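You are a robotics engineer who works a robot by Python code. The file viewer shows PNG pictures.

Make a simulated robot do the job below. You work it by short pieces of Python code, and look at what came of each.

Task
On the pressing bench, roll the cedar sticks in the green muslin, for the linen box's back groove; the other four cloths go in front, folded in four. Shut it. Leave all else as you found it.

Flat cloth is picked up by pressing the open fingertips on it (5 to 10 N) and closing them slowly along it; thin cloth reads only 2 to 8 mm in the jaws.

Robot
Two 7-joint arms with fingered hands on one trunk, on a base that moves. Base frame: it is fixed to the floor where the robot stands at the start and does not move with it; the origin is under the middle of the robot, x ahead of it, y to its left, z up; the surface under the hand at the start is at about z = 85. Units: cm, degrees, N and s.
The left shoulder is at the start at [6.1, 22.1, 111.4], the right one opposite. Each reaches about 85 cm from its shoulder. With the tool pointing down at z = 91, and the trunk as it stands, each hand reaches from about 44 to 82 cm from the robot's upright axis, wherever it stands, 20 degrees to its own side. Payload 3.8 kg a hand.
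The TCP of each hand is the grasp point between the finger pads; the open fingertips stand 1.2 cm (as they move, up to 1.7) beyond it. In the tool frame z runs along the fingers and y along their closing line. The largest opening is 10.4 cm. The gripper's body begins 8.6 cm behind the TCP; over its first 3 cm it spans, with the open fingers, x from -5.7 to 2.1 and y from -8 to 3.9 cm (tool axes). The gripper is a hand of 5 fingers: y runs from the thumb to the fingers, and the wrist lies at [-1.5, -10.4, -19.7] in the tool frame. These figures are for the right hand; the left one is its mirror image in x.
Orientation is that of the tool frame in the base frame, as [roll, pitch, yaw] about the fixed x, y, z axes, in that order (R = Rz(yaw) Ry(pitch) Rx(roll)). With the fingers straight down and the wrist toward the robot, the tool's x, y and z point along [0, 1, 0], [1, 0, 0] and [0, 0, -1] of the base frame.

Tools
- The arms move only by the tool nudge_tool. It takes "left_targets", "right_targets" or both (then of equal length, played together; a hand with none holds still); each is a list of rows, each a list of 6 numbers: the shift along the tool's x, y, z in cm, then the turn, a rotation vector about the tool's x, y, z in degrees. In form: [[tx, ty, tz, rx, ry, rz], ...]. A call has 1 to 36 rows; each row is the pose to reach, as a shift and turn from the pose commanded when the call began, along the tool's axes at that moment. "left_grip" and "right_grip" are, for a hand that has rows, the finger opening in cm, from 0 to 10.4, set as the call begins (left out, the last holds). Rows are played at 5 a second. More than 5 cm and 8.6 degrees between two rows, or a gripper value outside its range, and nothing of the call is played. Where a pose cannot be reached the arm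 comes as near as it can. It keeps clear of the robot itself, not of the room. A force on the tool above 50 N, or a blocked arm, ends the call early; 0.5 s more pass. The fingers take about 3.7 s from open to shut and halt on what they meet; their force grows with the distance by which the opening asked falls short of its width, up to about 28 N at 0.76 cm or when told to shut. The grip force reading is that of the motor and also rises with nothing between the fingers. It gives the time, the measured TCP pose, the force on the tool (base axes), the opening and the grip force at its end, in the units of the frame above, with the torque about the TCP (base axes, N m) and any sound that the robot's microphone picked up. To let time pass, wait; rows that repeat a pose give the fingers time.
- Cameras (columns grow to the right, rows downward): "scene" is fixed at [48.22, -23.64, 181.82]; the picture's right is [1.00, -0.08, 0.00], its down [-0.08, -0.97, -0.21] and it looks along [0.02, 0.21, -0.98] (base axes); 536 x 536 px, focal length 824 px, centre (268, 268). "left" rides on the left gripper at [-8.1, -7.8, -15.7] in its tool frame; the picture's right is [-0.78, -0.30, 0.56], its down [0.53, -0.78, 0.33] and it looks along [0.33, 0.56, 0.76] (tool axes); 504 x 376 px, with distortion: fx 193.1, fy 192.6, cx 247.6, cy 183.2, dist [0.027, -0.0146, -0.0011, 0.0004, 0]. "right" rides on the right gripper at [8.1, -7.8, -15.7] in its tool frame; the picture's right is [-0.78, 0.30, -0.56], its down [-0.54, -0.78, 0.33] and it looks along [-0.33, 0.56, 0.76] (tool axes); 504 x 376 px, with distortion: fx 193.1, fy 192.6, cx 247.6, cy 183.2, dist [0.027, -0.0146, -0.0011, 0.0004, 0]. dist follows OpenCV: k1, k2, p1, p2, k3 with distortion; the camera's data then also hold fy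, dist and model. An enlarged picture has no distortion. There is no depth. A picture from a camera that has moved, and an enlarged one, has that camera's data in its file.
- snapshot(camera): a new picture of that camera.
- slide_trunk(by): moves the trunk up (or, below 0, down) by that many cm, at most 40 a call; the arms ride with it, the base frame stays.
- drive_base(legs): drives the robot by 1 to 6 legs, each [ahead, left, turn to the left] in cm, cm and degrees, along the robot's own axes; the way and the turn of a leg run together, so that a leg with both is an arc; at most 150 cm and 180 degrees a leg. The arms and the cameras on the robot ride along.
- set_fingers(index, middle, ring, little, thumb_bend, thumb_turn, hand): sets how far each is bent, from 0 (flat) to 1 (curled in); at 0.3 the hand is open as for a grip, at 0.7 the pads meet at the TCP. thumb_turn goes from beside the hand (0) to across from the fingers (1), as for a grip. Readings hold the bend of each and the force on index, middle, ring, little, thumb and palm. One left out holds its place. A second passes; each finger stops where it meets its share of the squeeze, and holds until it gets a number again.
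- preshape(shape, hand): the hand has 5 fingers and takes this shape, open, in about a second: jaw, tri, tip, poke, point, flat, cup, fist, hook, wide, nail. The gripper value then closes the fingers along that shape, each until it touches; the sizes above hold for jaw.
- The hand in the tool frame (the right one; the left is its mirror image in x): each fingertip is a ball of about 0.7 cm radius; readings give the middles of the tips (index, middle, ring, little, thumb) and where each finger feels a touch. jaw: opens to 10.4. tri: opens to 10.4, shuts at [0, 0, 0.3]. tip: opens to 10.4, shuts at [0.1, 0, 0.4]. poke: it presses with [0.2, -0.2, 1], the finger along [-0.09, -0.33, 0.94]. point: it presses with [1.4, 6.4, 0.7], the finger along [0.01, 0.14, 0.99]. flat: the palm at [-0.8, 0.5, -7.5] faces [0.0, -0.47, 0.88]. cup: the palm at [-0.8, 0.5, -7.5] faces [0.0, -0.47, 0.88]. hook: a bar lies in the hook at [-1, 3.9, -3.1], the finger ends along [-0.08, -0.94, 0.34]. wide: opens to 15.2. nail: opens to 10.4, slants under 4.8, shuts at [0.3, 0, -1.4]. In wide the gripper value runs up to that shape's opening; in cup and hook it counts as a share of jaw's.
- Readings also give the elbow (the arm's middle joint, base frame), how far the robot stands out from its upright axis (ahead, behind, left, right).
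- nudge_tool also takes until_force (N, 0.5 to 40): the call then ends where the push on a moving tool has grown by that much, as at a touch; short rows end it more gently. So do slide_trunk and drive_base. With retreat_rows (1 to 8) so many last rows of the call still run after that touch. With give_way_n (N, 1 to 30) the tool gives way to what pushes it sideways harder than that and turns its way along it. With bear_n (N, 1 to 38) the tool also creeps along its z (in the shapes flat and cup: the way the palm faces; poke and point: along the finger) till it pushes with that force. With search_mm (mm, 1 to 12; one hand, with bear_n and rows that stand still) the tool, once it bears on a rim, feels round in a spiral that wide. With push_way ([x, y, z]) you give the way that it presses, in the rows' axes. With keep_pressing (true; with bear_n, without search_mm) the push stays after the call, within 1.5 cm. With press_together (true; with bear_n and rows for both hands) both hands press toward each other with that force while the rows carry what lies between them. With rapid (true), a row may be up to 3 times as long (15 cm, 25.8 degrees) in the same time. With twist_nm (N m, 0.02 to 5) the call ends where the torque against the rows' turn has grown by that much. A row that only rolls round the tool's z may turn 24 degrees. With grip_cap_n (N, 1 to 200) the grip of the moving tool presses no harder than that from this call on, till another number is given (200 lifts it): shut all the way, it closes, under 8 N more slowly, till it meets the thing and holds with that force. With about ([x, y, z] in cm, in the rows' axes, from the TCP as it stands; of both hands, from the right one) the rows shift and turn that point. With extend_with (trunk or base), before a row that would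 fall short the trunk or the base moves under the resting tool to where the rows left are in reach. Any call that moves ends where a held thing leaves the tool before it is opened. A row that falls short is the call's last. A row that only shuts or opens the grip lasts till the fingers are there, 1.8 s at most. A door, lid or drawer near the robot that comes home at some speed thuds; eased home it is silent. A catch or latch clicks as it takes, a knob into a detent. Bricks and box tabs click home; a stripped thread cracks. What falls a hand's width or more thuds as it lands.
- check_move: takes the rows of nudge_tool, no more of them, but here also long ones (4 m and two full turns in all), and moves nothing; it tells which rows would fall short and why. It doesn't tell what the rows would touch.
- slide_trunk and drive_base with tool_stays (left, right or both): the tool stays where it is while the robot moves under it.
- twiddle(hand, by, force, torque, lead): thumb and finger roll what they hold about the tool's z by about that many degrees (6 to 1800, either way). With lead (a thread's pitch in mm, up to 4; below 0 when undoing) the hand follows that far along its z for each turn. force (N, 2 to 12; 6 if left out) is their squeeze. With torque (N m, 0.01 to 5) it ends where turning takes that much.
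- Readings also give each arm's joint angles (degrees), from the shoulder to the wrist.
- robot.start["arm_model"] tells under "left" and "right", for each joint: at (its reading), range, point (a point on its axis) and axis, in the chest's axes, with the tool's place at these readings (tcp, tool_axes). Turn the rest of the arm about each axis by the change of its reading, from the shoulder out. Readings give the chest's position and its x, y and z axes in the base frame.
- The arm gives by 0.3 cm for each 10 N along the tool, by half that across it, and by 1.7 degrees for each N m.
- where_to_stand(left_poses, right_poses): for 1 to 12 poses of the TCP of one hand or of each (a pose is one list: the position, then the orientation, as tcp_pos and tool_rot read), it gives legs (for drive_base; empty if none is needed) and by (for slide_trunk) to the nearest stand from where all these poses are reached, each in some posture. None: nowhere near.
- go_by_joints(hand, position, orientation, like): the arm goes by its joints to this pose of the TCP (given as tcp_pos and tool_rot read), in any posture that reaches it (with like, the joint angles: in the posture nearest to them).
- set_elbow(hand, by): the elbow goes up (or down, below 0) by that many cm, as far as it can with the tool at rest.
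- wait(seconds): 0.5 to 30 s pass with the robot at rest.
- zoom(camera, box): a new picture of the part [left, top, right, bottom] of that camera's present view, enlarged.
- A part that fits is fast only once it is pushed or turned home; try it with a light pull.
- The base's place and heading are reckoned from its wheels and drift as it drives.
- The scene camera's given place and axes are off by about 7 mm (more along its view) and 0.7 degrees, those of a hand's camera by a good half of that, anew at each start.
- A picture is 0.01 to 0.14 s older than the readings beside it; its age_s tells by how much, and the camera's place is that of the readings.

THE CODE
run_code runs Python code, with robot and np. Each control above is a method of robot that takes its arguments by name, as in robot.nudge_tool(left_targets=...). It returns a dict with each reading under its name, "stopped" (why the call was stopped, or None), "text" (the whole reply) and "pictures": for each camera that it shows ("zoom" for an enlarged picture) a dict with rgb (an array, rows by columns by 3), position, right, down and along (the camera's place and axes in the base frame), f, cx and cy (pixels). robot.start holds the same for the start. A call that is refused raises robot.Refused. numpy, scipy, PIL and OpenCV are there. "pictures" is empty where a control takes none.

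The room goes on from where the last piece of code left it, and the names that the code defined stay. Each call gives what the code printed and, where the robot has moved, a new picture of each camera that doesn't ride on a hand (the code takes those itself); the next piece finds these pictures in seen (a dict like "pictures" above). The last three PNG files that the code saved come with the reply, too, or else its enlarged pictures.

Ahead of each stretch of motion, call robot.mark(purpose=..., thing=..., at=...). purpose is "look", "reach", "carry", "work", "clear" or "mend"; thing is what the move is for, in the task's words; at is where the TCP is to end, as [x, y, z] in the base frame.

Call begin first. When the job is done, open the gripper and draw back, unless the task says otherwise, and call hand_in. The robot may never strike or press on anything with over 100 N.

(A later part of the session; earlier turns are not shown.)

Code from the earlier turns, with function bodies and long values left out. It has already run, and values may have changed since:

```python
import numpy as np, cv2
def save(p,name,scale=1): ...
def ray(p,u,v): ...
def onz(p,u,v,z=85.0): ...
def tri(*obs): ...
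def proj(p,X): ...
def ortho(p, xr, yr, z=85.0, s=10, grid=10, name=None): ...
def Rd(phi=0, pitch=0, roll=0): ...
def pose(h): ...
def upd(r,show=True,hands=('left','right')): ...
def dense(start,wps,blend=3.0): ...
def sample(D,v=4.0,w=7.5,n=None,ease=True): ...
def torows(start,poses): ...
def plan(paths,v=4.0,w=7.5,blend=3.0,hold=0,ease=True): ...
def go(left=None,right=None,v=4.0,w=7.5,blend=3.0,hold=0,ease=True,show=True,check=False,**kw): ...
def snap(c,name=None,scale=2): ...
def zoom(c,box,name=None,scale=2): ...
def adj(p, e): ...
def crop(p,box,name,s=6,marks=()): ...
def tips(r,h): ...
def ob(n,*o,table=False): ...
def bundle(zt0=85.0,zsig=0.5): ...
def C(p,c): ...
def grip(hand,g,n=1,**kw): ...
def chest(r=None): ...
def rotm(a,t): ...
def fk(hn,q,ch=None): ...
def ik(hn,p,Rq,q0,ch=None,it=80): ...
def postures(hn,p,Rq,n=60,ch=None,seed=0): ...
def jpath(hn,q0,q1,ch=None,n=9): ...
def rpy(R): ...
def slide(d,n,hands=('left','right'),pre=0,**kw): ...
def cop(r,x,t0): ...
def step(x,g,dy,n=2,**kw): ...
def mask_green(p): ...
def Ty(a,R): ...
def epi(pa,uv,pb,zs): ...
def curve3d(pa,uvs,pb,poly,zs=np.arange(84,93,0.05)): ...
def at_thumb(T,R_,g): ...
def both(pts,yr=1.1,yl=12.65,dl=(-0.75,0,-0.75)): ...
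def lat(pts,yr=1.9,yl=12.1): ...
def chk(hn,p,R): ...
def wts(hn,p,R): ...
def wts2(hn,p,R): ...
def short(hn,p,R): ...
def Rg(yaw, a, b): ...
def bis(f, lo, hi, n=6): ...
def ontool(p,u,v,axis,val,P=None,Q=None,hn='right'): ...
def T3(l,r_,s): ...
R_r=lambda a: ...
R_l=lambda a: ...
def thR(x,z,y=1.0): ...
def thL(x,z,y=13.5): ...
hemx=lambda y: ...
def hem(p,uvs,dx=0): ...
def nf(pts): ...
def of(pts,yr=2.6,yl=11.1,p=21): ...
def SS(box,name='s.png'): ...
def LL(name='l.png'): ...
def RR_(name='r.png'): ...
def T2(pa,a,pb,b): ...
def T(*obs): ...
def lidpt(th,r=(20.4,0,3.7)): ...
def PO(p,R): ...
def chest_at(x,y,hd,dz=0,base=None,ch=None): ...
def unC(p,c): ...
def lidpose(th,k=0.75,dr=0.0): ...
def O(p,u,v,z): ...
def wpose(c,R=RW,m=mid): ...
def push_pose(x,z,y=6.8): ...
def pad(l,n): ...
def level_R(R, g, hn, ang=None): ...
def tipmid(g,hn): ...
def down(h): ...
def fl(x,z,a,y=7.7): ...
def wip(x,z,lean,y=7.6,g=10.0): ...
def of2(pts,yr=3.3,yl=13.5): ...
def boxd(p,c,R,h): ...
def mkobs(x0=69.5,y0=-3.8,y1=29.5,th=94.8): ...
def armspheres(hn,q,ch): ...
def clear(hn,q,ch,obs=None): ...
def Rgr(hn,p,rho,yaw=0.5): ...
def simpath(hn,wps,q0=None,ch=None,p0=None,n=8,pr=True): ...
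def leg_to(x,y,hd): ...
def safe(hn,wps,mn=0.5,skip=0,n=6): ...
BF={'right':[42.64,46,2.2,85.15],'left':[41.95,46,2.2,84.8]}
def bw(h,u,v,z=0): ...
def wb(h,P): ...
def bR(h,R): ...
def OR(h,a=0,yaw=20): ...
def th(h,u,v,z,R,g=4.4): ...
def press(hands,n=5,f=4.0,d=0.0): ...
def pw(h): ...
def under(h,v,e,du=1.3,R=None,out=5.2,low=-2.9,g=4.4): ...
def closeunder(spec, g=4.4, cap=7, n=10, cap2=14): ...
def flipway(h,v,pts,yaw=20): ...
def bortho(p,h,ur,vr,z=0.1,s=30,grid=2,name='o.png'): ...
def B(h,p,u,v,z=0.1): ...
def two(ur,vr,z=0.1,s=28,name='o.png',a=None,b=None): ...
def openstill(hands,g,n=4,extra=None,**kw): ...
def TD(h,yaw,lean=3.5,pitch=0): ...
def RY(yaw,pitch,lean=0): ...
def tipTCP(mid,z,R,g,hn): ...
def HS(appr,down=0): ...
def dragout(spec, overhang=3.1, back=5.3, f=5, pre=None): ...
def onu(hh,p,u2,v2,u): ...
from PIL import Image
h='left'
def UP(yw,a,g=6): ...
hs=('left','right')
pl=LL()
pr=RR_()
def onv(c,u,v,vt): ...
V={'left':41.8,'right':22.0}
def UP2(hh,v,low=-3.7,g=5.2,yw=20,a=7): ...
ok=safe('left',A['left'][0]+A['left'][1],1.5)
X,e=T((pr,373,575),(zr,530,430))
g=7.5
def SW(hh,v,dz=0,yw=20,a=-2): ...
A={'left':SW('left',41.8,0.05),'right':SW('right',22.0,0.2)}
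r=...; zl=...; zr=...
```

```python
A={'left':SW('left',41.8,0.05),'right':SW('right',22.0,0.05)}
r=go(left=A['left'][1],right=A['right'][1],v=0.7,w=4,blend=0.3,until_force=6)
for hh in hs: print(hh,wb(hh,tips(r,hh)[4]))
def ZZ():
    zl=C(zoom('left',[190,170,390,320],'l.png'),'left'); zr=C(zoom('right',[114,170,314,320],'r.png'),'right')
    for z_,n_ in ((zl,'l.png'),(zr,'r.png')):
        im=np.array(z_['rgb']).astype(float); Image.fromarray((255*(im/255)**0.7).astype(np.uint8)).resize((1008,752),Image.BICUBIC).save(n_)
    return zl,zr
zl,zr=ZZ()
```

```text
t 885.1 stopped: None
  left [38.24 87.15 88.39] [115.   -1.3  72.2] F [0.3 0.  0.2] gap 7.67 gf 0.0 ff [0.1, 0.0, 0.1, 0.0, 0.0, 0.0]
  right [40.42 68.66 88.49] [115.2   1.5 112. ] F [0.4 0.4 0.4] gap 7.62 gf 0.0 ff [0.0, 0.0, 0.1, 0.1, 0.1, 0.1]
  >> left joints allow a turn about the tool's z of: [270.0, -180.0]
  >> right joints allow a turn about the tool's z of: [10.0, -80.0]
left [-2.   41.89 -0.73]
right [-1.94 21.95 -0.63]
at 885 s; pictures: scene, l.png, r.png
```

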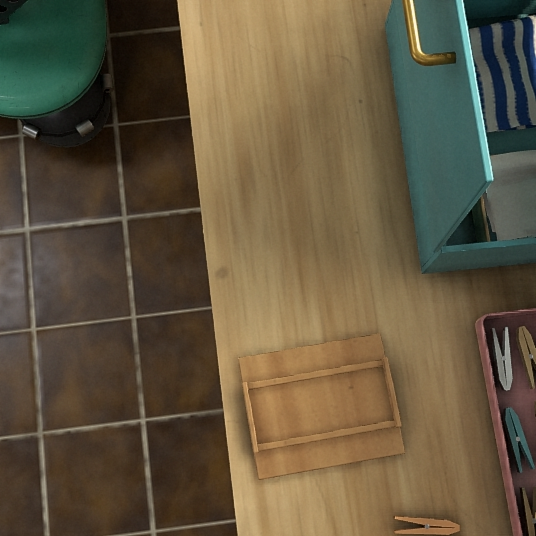

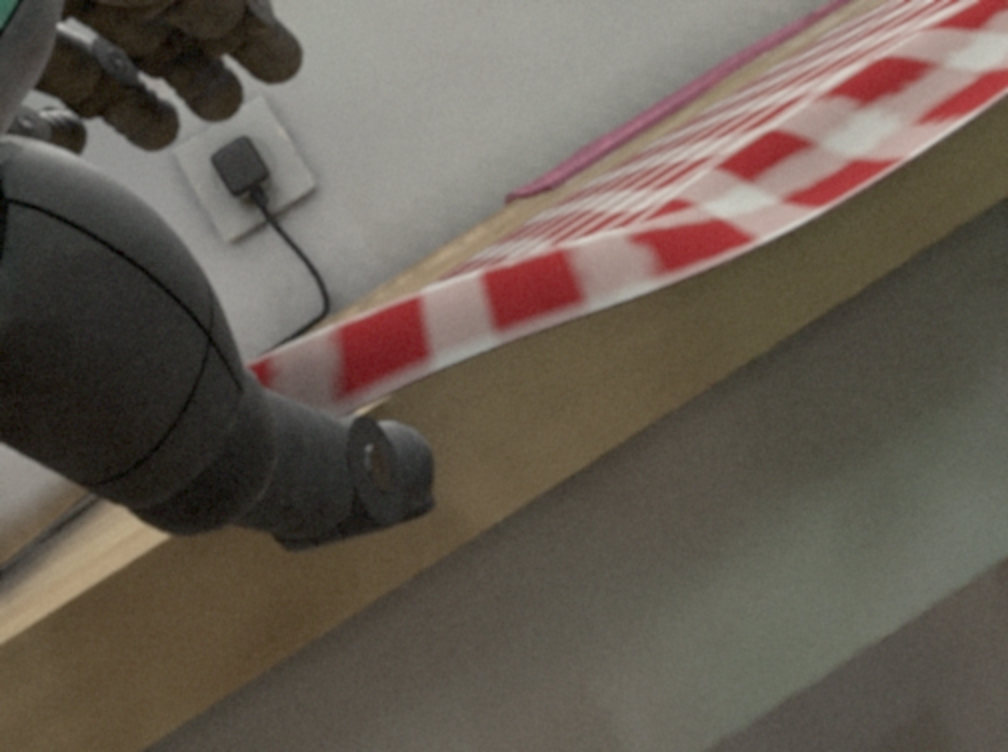

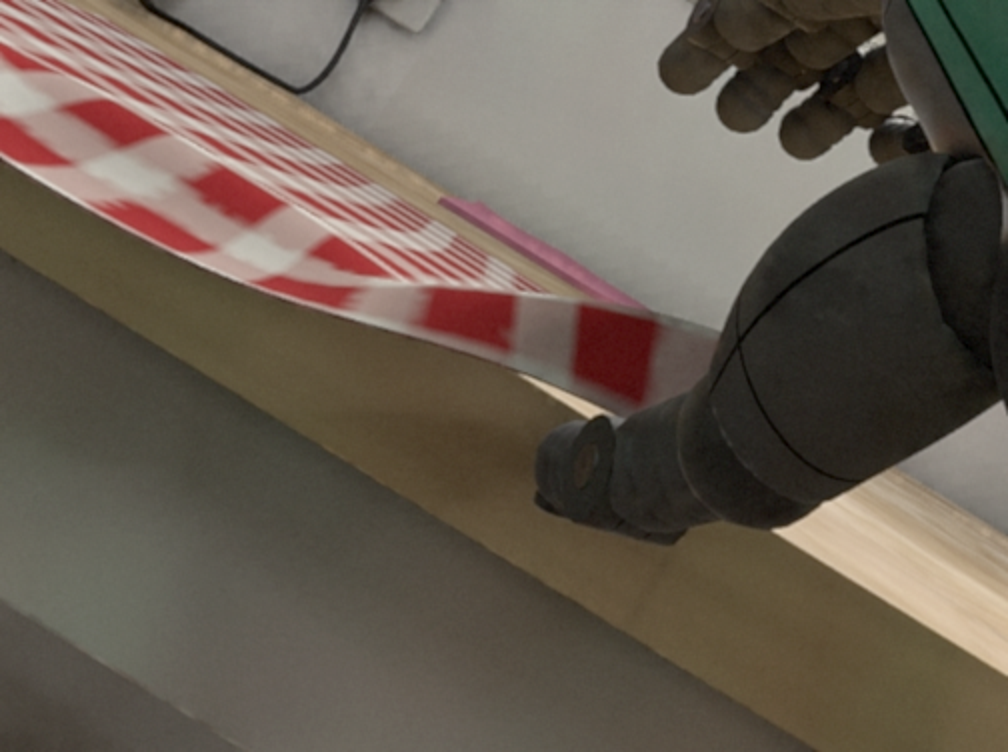

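```python
robot.mark(purpose='reach',thing='gingham cloth, near hem',at=list(map(float,bw('left',-2.1,41.8,0.7))))
r=closeunder({'left':(bw('left',-2.4,41.9,-0.1),OR('left',3)),'right':(bw('right',-2.4,21.9,0.0),OR('right',3))},g=7.5,n=12)
for hh in hs: print(wb(hh,tips(r,hh)))
pl=LL(); pr=RR_()
zl=C(zoom('left',[380,60,504,190],'l.png'),'left'); zr=C(zoom('right',[0,60,124,190],'r.png'),'right')
```

```text
t 888.4 stopped: None
  left [36.32 87.64 85.55] [116.4  -0.9  72.2] F [ 0.2 -0.2  0.2] gap 0.0 gf 6.8 ff [0.0, 0.1, 0.1, 0.1, 0.0, 0.1]
  right [38.51 67.79 85.76] [116.3   1.1 112.1] F [0.1 0.5 0.3] gap 0.0 gf 4.9 ff [0.1, 0.0, 0.0, 0.0, 0.1, 0.1]
  >> left joints allow a turn about the tool's z of: [260.0, -180.0]
  >> right joints allow a turn about the tool's z of: [20.0, -80.0]
[[-2.15 41.    0.72]
 [-1.58 42.68  0.68]
 [-1.31 44.27  0.78]
 [-1.78 46.18  1.48]
 [-2.35 41.86 -0.38]]
[[-2.   22.63  0.82]
 [-1.46 20.97  0.79]
 [-1.27 19.37  0.87]
 [-0.04 18.2   5.32]
 [-2.45 21.82 -0.32]]
at 889 s; pictures: scene, l.png, r.png
```

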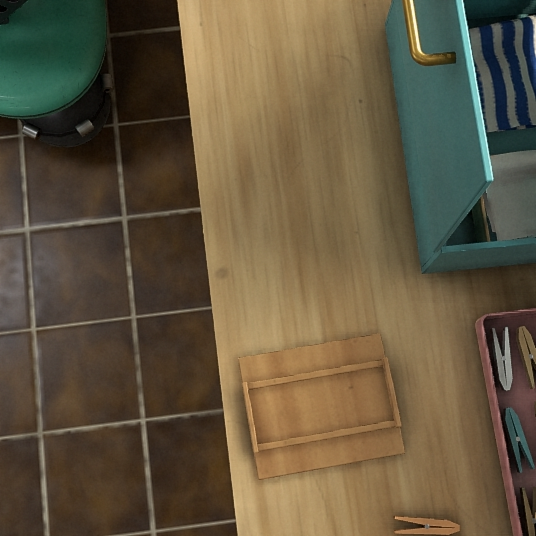

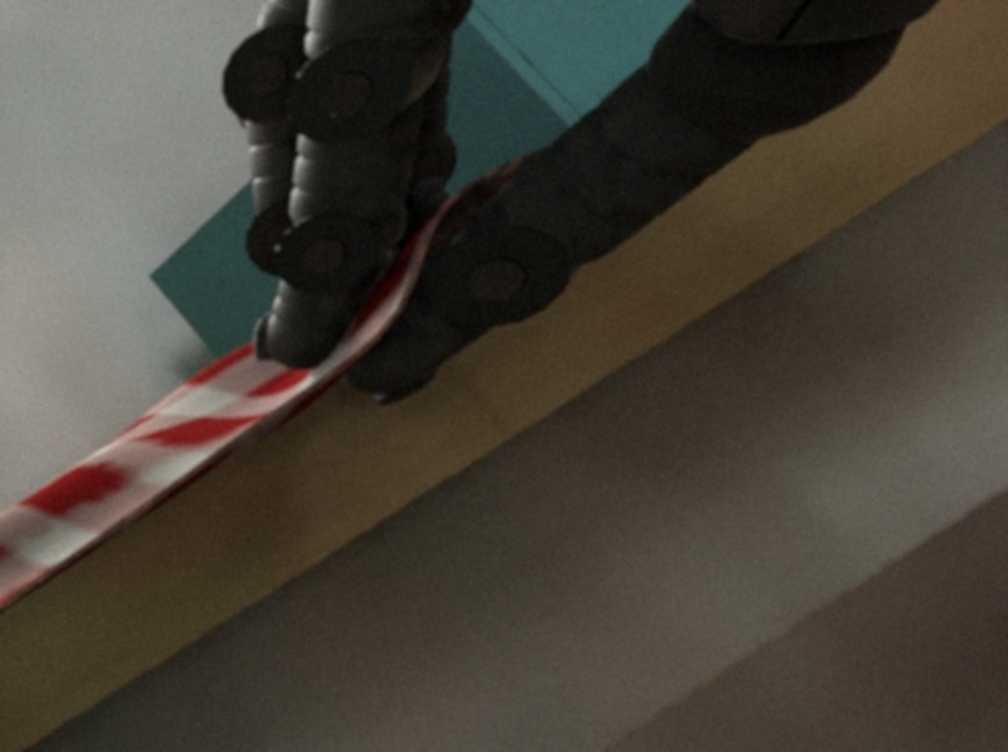

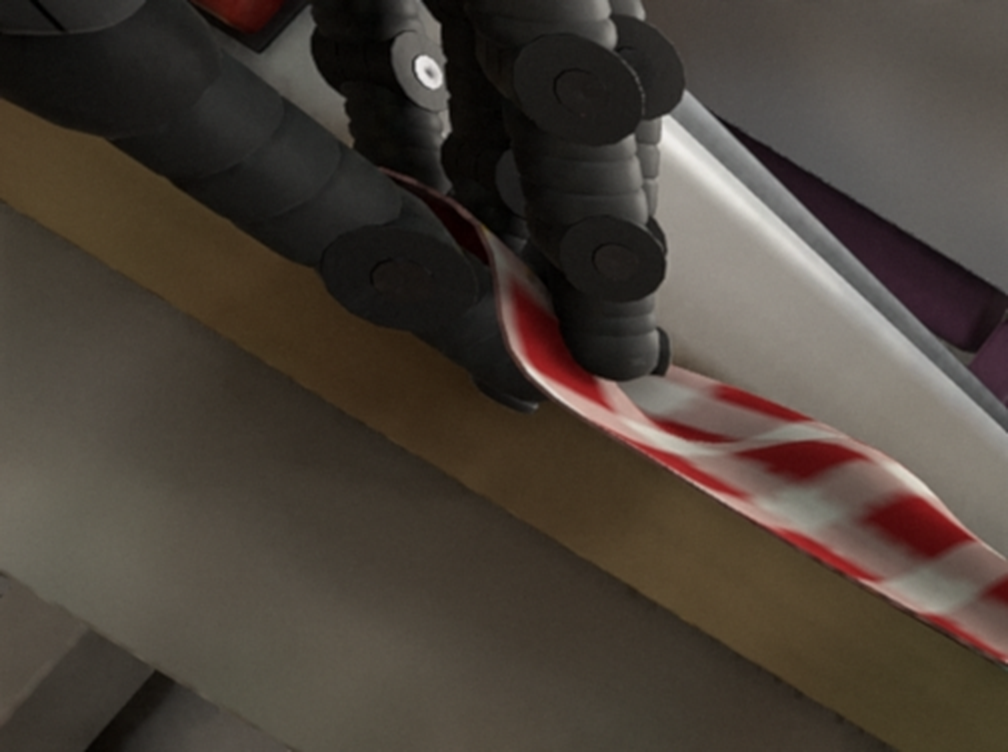

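```python
vL,vR=41.8,21.95
pts=[(-0.7,5,-12,0),(3.8,9.4,-30,0),(9.5,10.7,-48,0),(14.5,9.0,-62,0),(17.5,5.4,-76,0)]
WL=flipway('left',vL,pts); WR=flipway('right',vR,pts)
r=go(left=WL,right=WR,check=True); ok=safe('left',WL,2.0); simpath('left',WL)
if ok and 'short' not in r['text']:
    robot.mark(purpose='work',thing='gingham cloth (first fold)',at=list(map(float,bw('left',20,vL,2.1))))
    r=go(left=WL,right=WR,v=2.4,w=6,blend=3,grip_cap_n=10,left_grip=0,right_grip=0)
    pl=LL(); pr=RR_(); two((4,28),(14,50),0.3,s=26)
```

```text
12 rows: every row is in reach
left fingertips at the last pose, as now bent (base frame): [[56.3, 87.7, 90.1], [56.2, 89.4, 89.5], [56.2, 91.0, 89.3], [56.7, 92.9, 89.9], [55.2, 88.5, 90.1]]
right fingertips at the last pose, as now bent (base frame): [[58.1, 69.3, 90.3], [58.3, 67.8, 89.6], [58.5, 66.1, 89.4], [63.2, 65.2, 89.0], [57.1, 68.6, 90.3]]
worst (6.5, 'flange', 'press') err 0.0
[37.9 87.7 89.8] [ 21.  70. -73. 136. -66. -53. 114.] 0.0 [  5. 124. 107.] (13.0, 'flange', 'press')
[42.4 87.9 94.2] [ 40.  72. -65. 141. -11. -47.  90.] 0.0 [  9. 125. 110.] (9.3, 'flange', 'press')
[48.1 88.1 95.5] [ 59.  64. -65. 127.  37. -51.  65.] 0.0 [ 14. 123. 110.] (8.8, 'flange', 'press')
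[53.1 88.3 93.8] [ 67.  52. -66. 107.  59. -57.  50.] 0.0 [ 19. 119. 110.] (8.5, 'flange', 'press')
[56.1 88.4 90.2] [ 70.  41. -67.  85.  72. -64.  38.] 0.0 [ 24. 115. 109.] (6.5, 'flange', 'press')
t 892.4 stopped: None
  left [56.12 88.4  90.25] [-166.2   19.4   87.1] F [-0.1 -0.8  0.2] gap 0.0 gf 10.2 ff [0.0, 0.0, 0.0, 0.0, 0.1, 0.0]
  right [58.3  68.7  90.36] [-165.8  -19.5   97.6] F [0.2 1.  0.4] gap 0.0 gf 10.1 ff [0.1, 0.0, 0.0, 0.0, 0.1, 0.0]
  >> left joints allow a turn about the tool's z of: [80.0, -100.0]
  >> right joints allow a turn about the tool's z of: [90.0, -70.0]
at 892 s; pictures: scene, l.png, r.png, o.png
```

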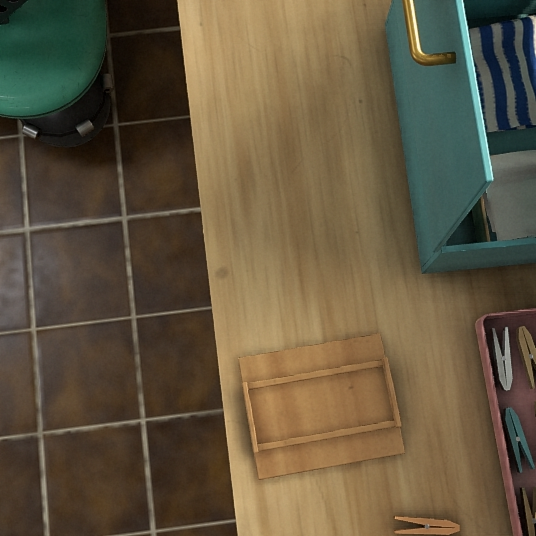

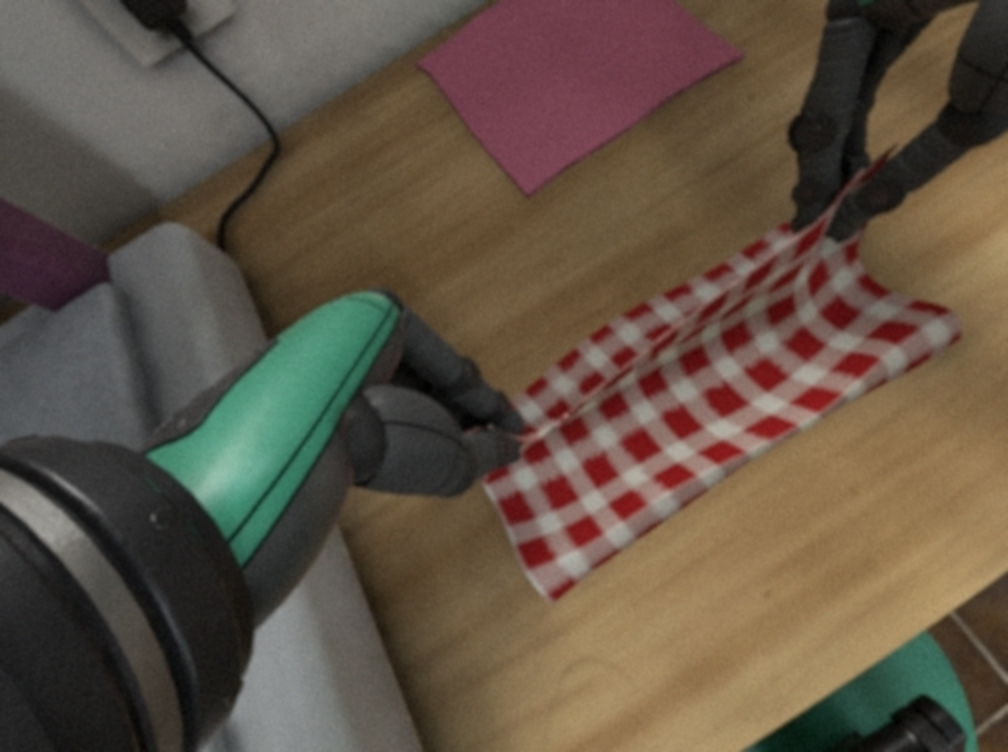

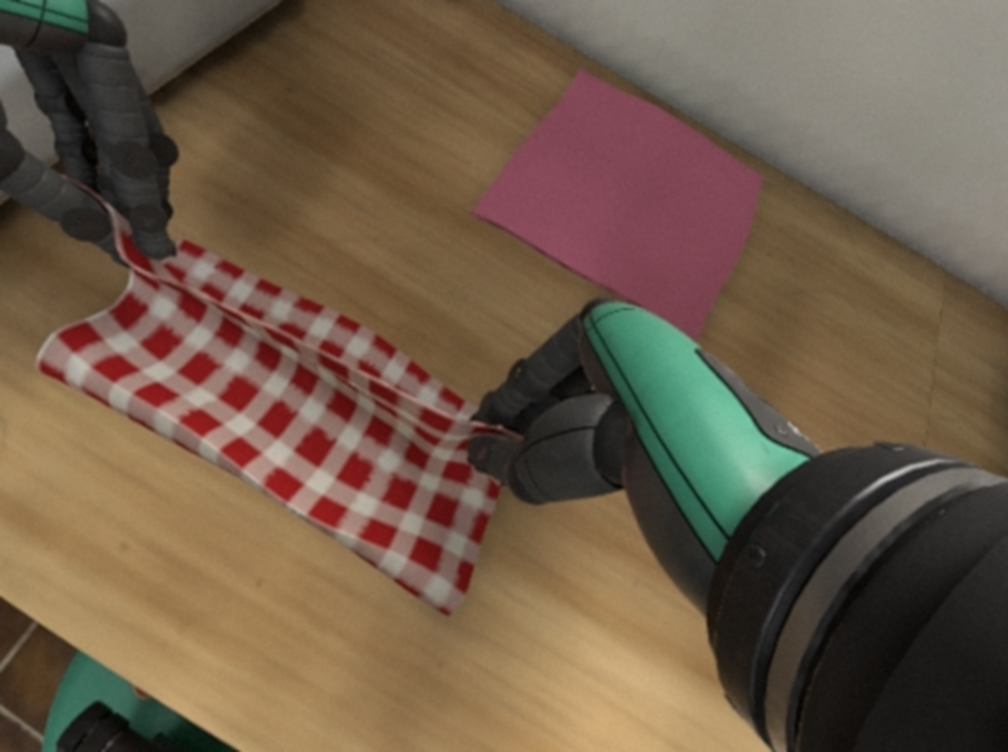

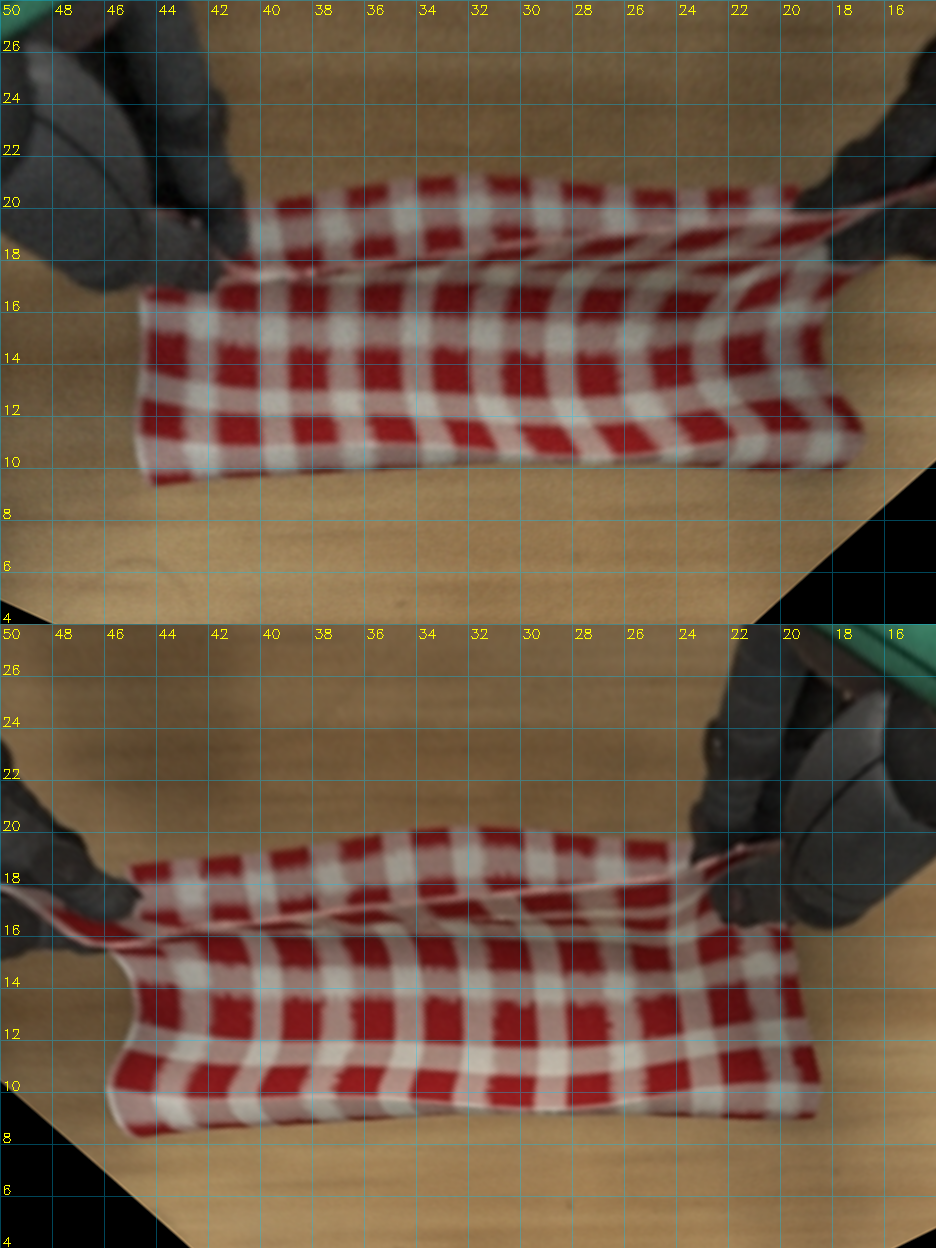

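```python
zl=C(zoom('left',[330,60,504,190],'l.png'),'left'); zr=C(zoom('right',[0,70,174,200],'r.png'),'right')
```

```text
at 892 s; pictures: l.png, r.png
```

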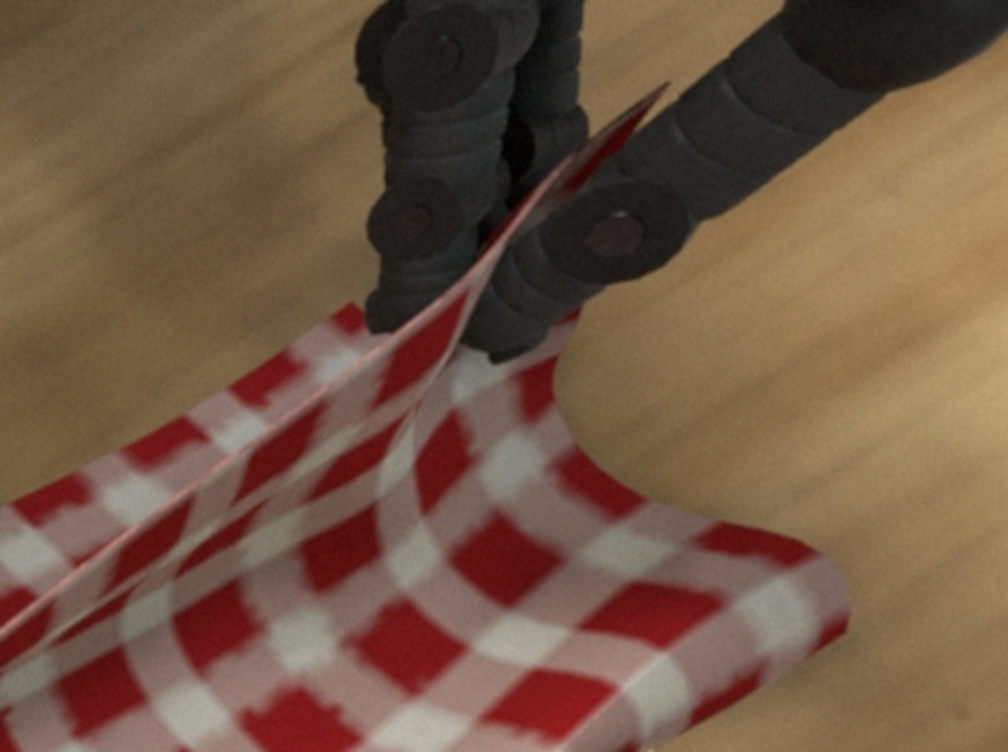

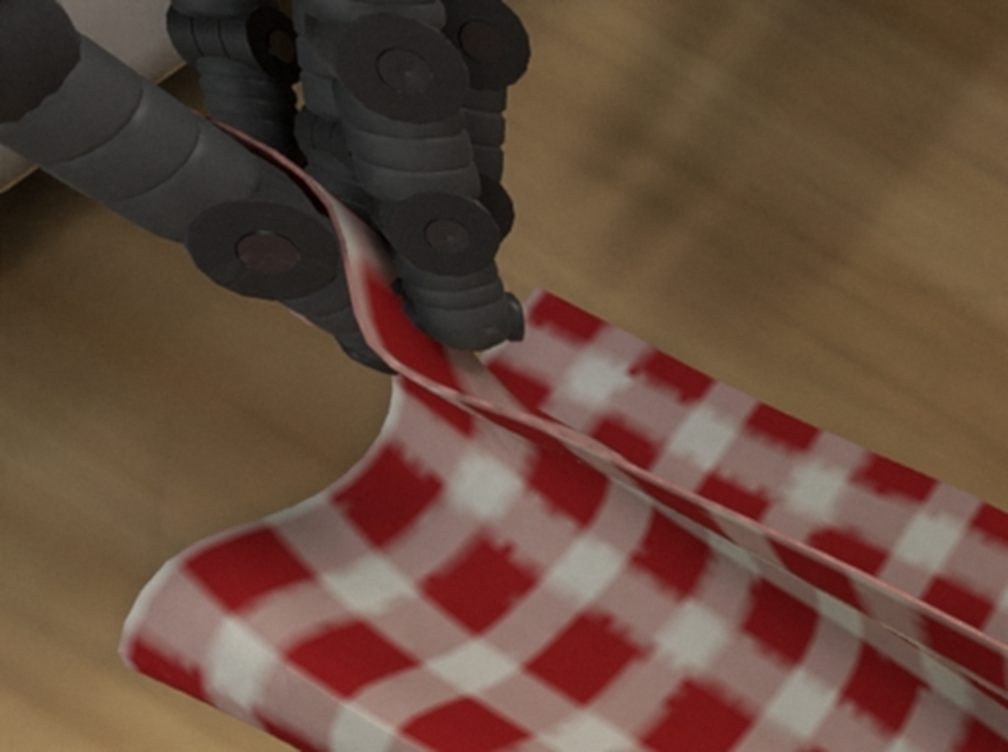

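```python
pts=[(14.3,8.9,-63,0),(10,10.5,-50,0),(6.8,10.1,-43,0)]
pts2=[(10.8,8.8,-55,0),(14.0,6.4,-70,0),(15.8,4.2,-78,0)]
WL=flipway('left',vL,pts); WR=flipway('right',vR,pts); WL2=flipway('left',vL,pts2); WR2=flipway('right',vR,pts2)
r=go(left=WL+WL2,right=WR+WR2,check=True); ok=safe('left',WL+WL2,2.0)
if ok and 'short' not in r['text']:
    robot.mark(purpose='mend',thing='gingham cloth (first fold)',at=list(map(float,bw('left',17.8,vL,2.1))))
    r=go(left=WL+WL2,right=WR+WR2,v=2.0,w=6,blend=1.2)
    pl=LL(); pr=RR_(); two((4,28),(14,50),0.3,s=26)
```

```text
10 rows: every row is in reach
left fingertips at the last pose, as now bent (base frame): [[54.6, 87.6, 88.8], [54.4, 89.4, 88.3], [54.5, 91.0, 88.1], [55.0, 92.9, 88.7], [53.8, 88.4, 88.9]]
right fingertips at the last pose, as now bent (base frame): [[56.8, 69.3, 88.8], [56.5, 67.6, 88.3], [56.7, 66.0, 88.1], [61.5, 65.0, 87.6], [55.8, 68.6, 89.0]]
worst (6.0, 'flange', 'press') err 0.02
t 895.6 stopped: None
  left [54.43 88.42 89.03] [-163.5   19.6   87.9] F [ 0.  -1.1  0.3] gap 0.0 gf 10.0 ff [0.1, 0.0, 0.0, 0.0, 0.0, 0.0]
  right [56.59 68.55 89.05] [-164.   -19.6   96.5] F [0.1 1.4 0.2] gap 0.0 gf 10.0 ff [0.0, 0.0, 0.0, 0.0, 0.1, 0.0]
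  >> left joints allow a turn about the tool's z of: [90.0, -110.0]
  >> right joints allow a turn about the tool's z of: [100.0, -80.0]
at 896 s; pictures: scene, l.png, r.png, o.png
```

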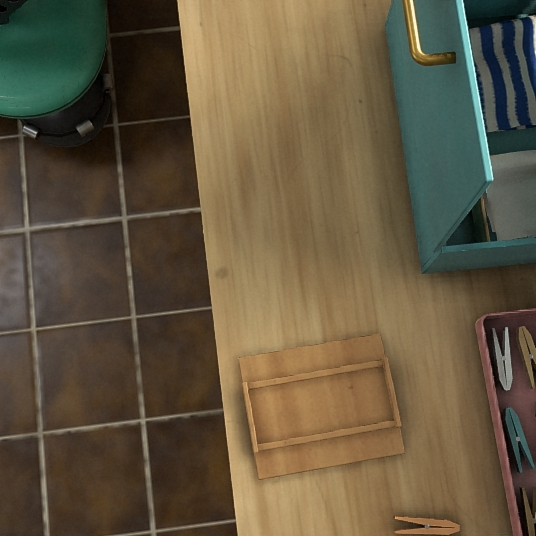

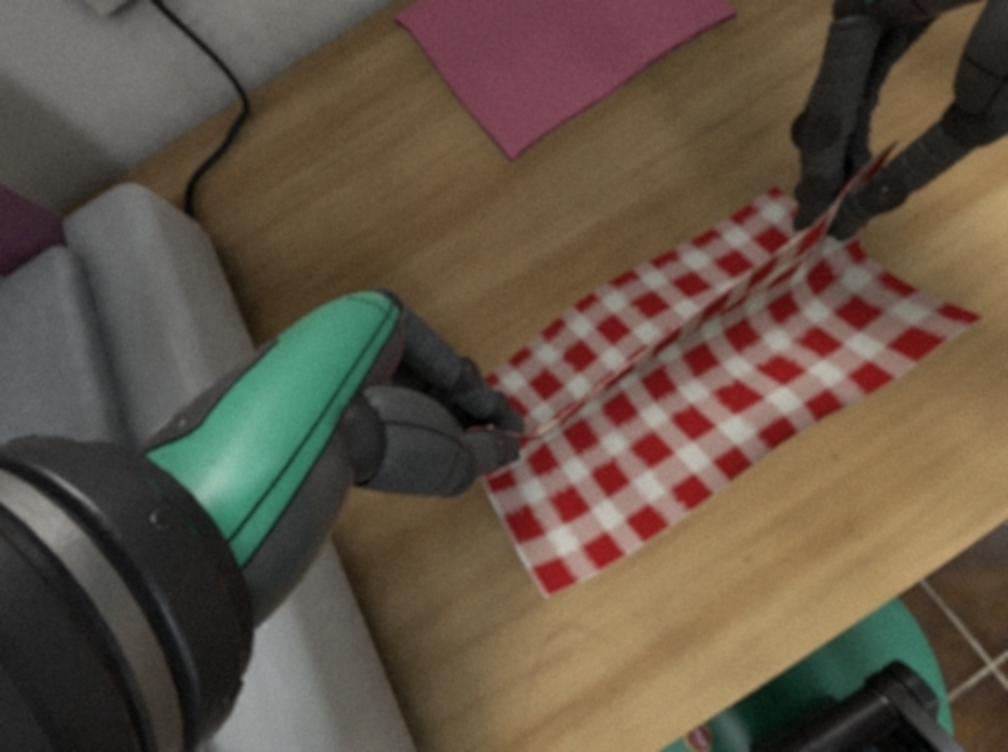

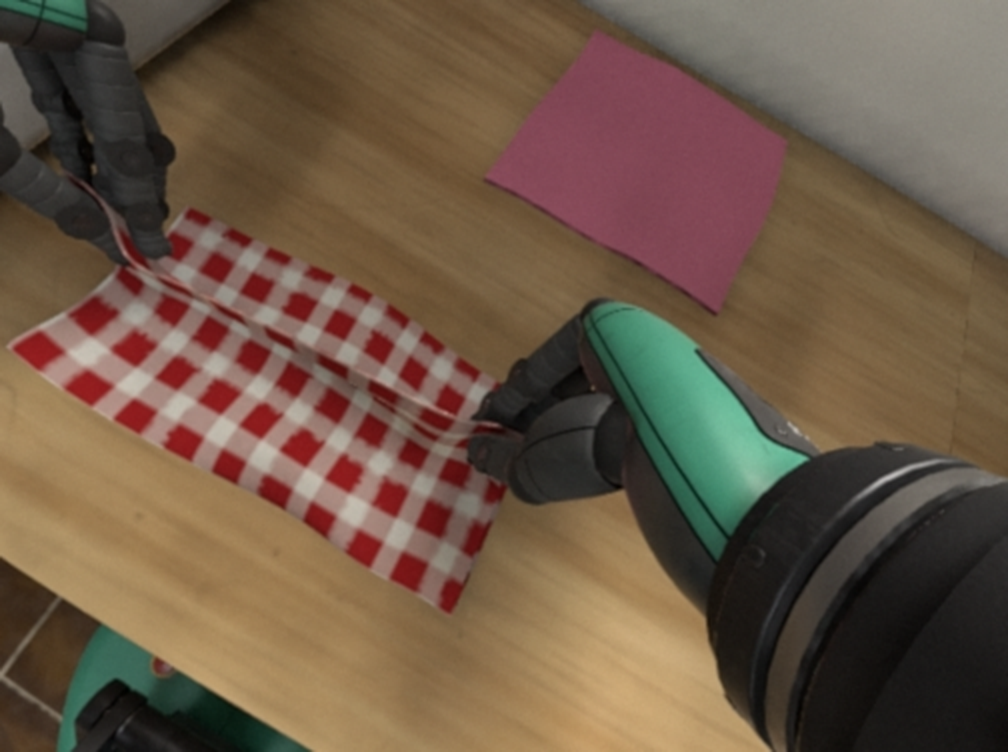

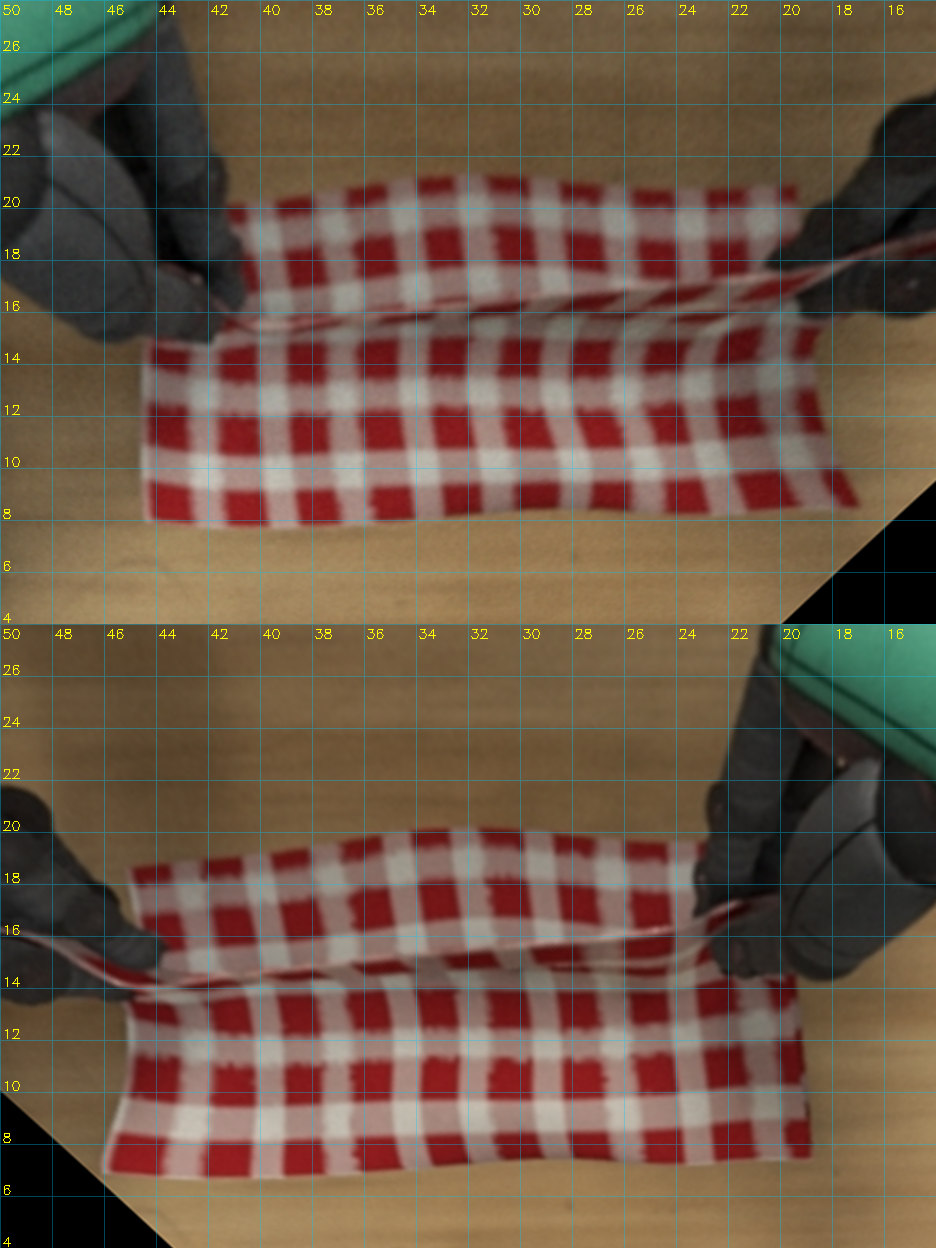

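```python
WL=flipway('left',vL,[(17.3,2.9,-85,0),(18.0,2.0,-91,0)]); WR=flipway('right',vR,[(16.8,3.0,-85,0),(17.4,2.2,-91,0)])
r=go(left=WL,right=WR,check=True)
if 'short' not in r['text'] and safe('left',WL,2.0):
    robot.mark(purpose='work',thing='gingham cloth (first fold)',at=list(map(float,WL[-1][0])))
    r=go(left=WL,right=WR,v=1.2,w=5,blend=1)
    robot.mark(purpose='clear',thing='gingham cloth',at=list(map(float,bw('left',20,vL,4.0))))
    r=openstill(('left','right'),2.8,4,extra=[0.4,0,1.7])
    pl=LL(); pr=RR_(); two((4,28),(14,50),0.3,s=26)
```

```text
3 rows: every row is in reach
left fingertips at the last pose, as now bent (base frame): [[56.7, 87.7, 86.6], [56.4, 89.4, 86.1], [56.5, 91.0, 85.8], [57.1, 92.9, 86.3], [56.0, 88.5, 86.9]]
right fingertips at the last pose, as now bent (base frame): [[58.3, 69.3, 86.8], [58.0, 67.7, 86.4], [58.1, 66.0, 86.2], [62.6, 65.0, 84.6], [57.4, 68.6, 87.3]]
worst (5.0, 'flange', 'press') err 0.02
t 897.1 stopped: None
  left [56.51 88.42 86.86] [-150.    19.9   92.4] F [ 0.5 -2.2  0.9] gap 0.0 gf 9.7 ff [0.0, 0.1, 0.0, 0.0, 0.1, 0.0]
  right [58.43 68.42 88.04] [-151.8  -19.1   92.1] F [ 0.2 -1.1 16.3] gap 0.0 gf 9.9 ff [0.1, 0.0, 0.0, 16.5, 0.1, 0.1]
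  >> left joints allow a turn about the tool's z of: [50.0, -70.0]
  >> right joints allow a turn about the tool's z of: [60.0, -50.0]
t 898.3 stopped: None
  left [58.26 88.32 87.82] [-149.9   19.8   92.4] F [-0.3  0.1 -0.1] gap 2.83 gf 0.0 ff [0.0, 0.1, 0.0, 0.0, 0.0, 0.0]
  right [59.88 68.82 88.1 ] [-150.   -20.1   92. ] F [0.7 0.2 0.2] gap 2.74 gf 0.2 ff [0.0, 0.0, 0.0, 0.0, 0.0, 0.0]
  >> left joints allow a turn about the tool's z of: [40.0, -60.0]
  >> right joints allow a turn about the tool's z of: [50.0, -40.0]
at 898 s; pictures: scene, l.png, r.png, o.png
```

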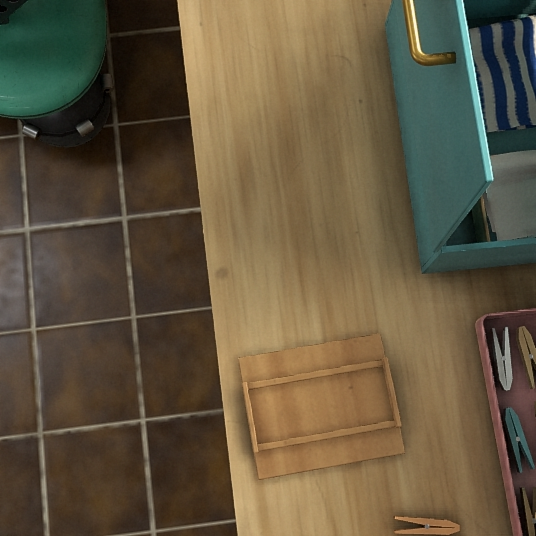

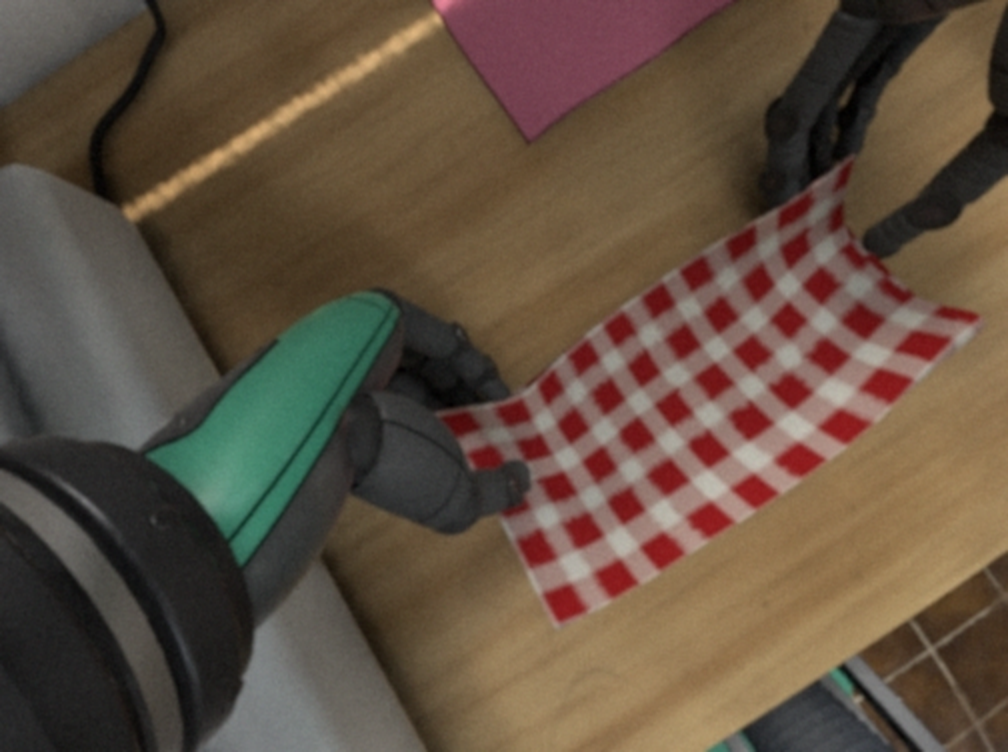

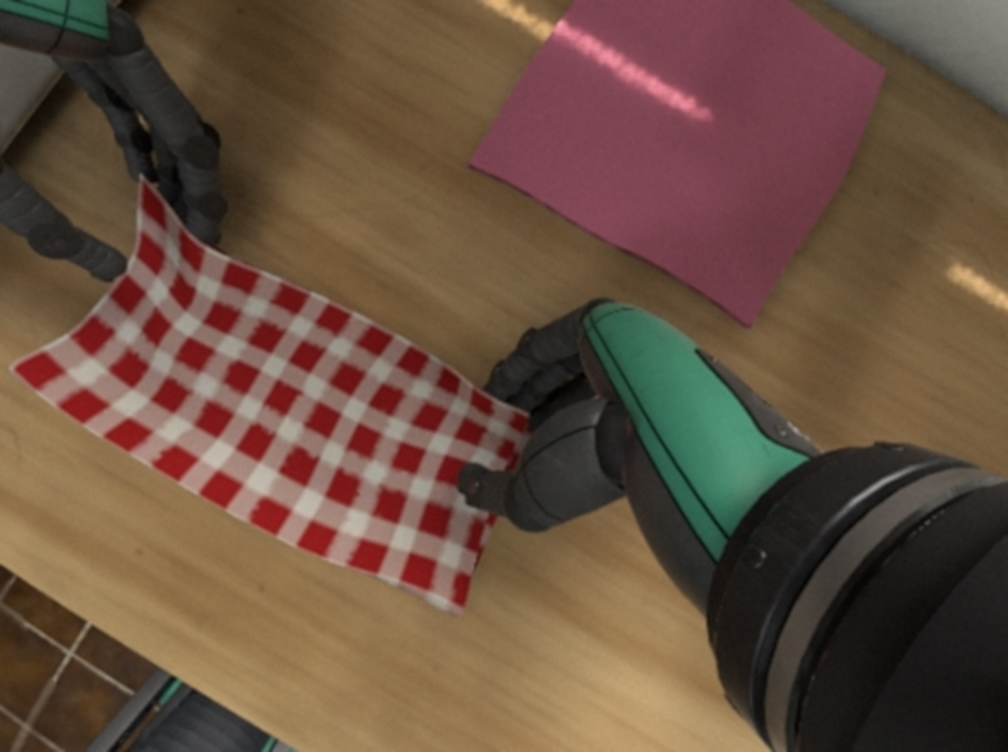

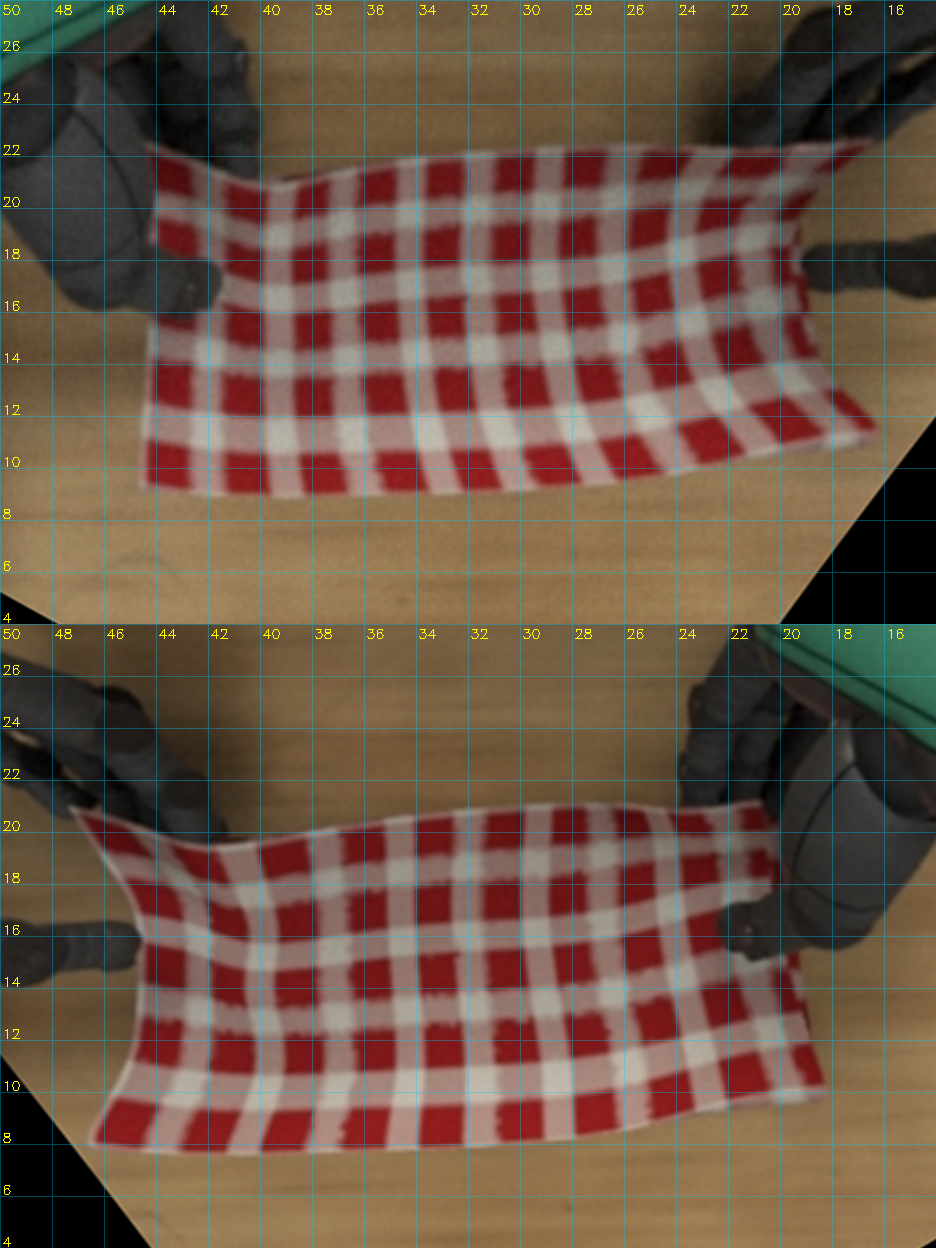

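```python
PL_,RL_=pose('left'); PR_,RR0=pose('right')
WL=[(PL_+[0.4,0,2.8],RL_),(bw(h,18,38,8.5),TD(h,-35,3.5,-8))]
WR=[(PR_+[0.4,0,2.8],RR0),(bw('right',16,18,9),OR('right',-65,28))]
r=go(left=WL,right=WR,check=True)
if 'short' not in r['text'] and safe('left',WL,2.0):
    r=go(left=WL,right=WR,v=2.5,w=7.5,blend=1.5)
    pl=LL(); pr=RR_(); two((4,28),(14,50),0.3,s=26)
```

```text
8 rows: every row is in reach
left fingertips at the last pose, as now bent (base frame): [[58.1, 83.0, 92.7], [59.1, 84.5, 92.6], [60.0, 85.8, 92.9], [61.2, 86.9, 93.9], [54.9, 85.8, 93.3]]
right fingertips at the last pose, as now bent (base frame): [[58.7, 65.8, 93.8], [59.2, 64.4, 93.1], [59.6, 62.8, 92.8], [60.3, 60.9, 93.2], [54.7, 64.2, 93.7]]
worst (5.7, 'flange', 'press') err 0.0
t 900.5 stopped: None
  left [56.77 84.68 93.3 ] [-172.2    3.5   57.8] F [ 0.1 -0.1 -0.3] gap 2.83 gf 0.1 ff [0.0, 0.1, 0.1, 0.1, 0.0, 0.1]
  right [56.96 64.6  93.99] [-178.7  -25.   104.4] F [0.5 0.4 0.2] gap 2.74 gf 0.1 ff [0.0, 0.0, 0.0, 0.0, 0.1, 0.0]
  >> left joints allow a turn about the tool's z of: [70.0, -120.0]
  >> right joints allow a turn about the tool's z of: [140.0, -100.0]
at 901 s; pictures: scene, l.png, r.png, o.png
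```

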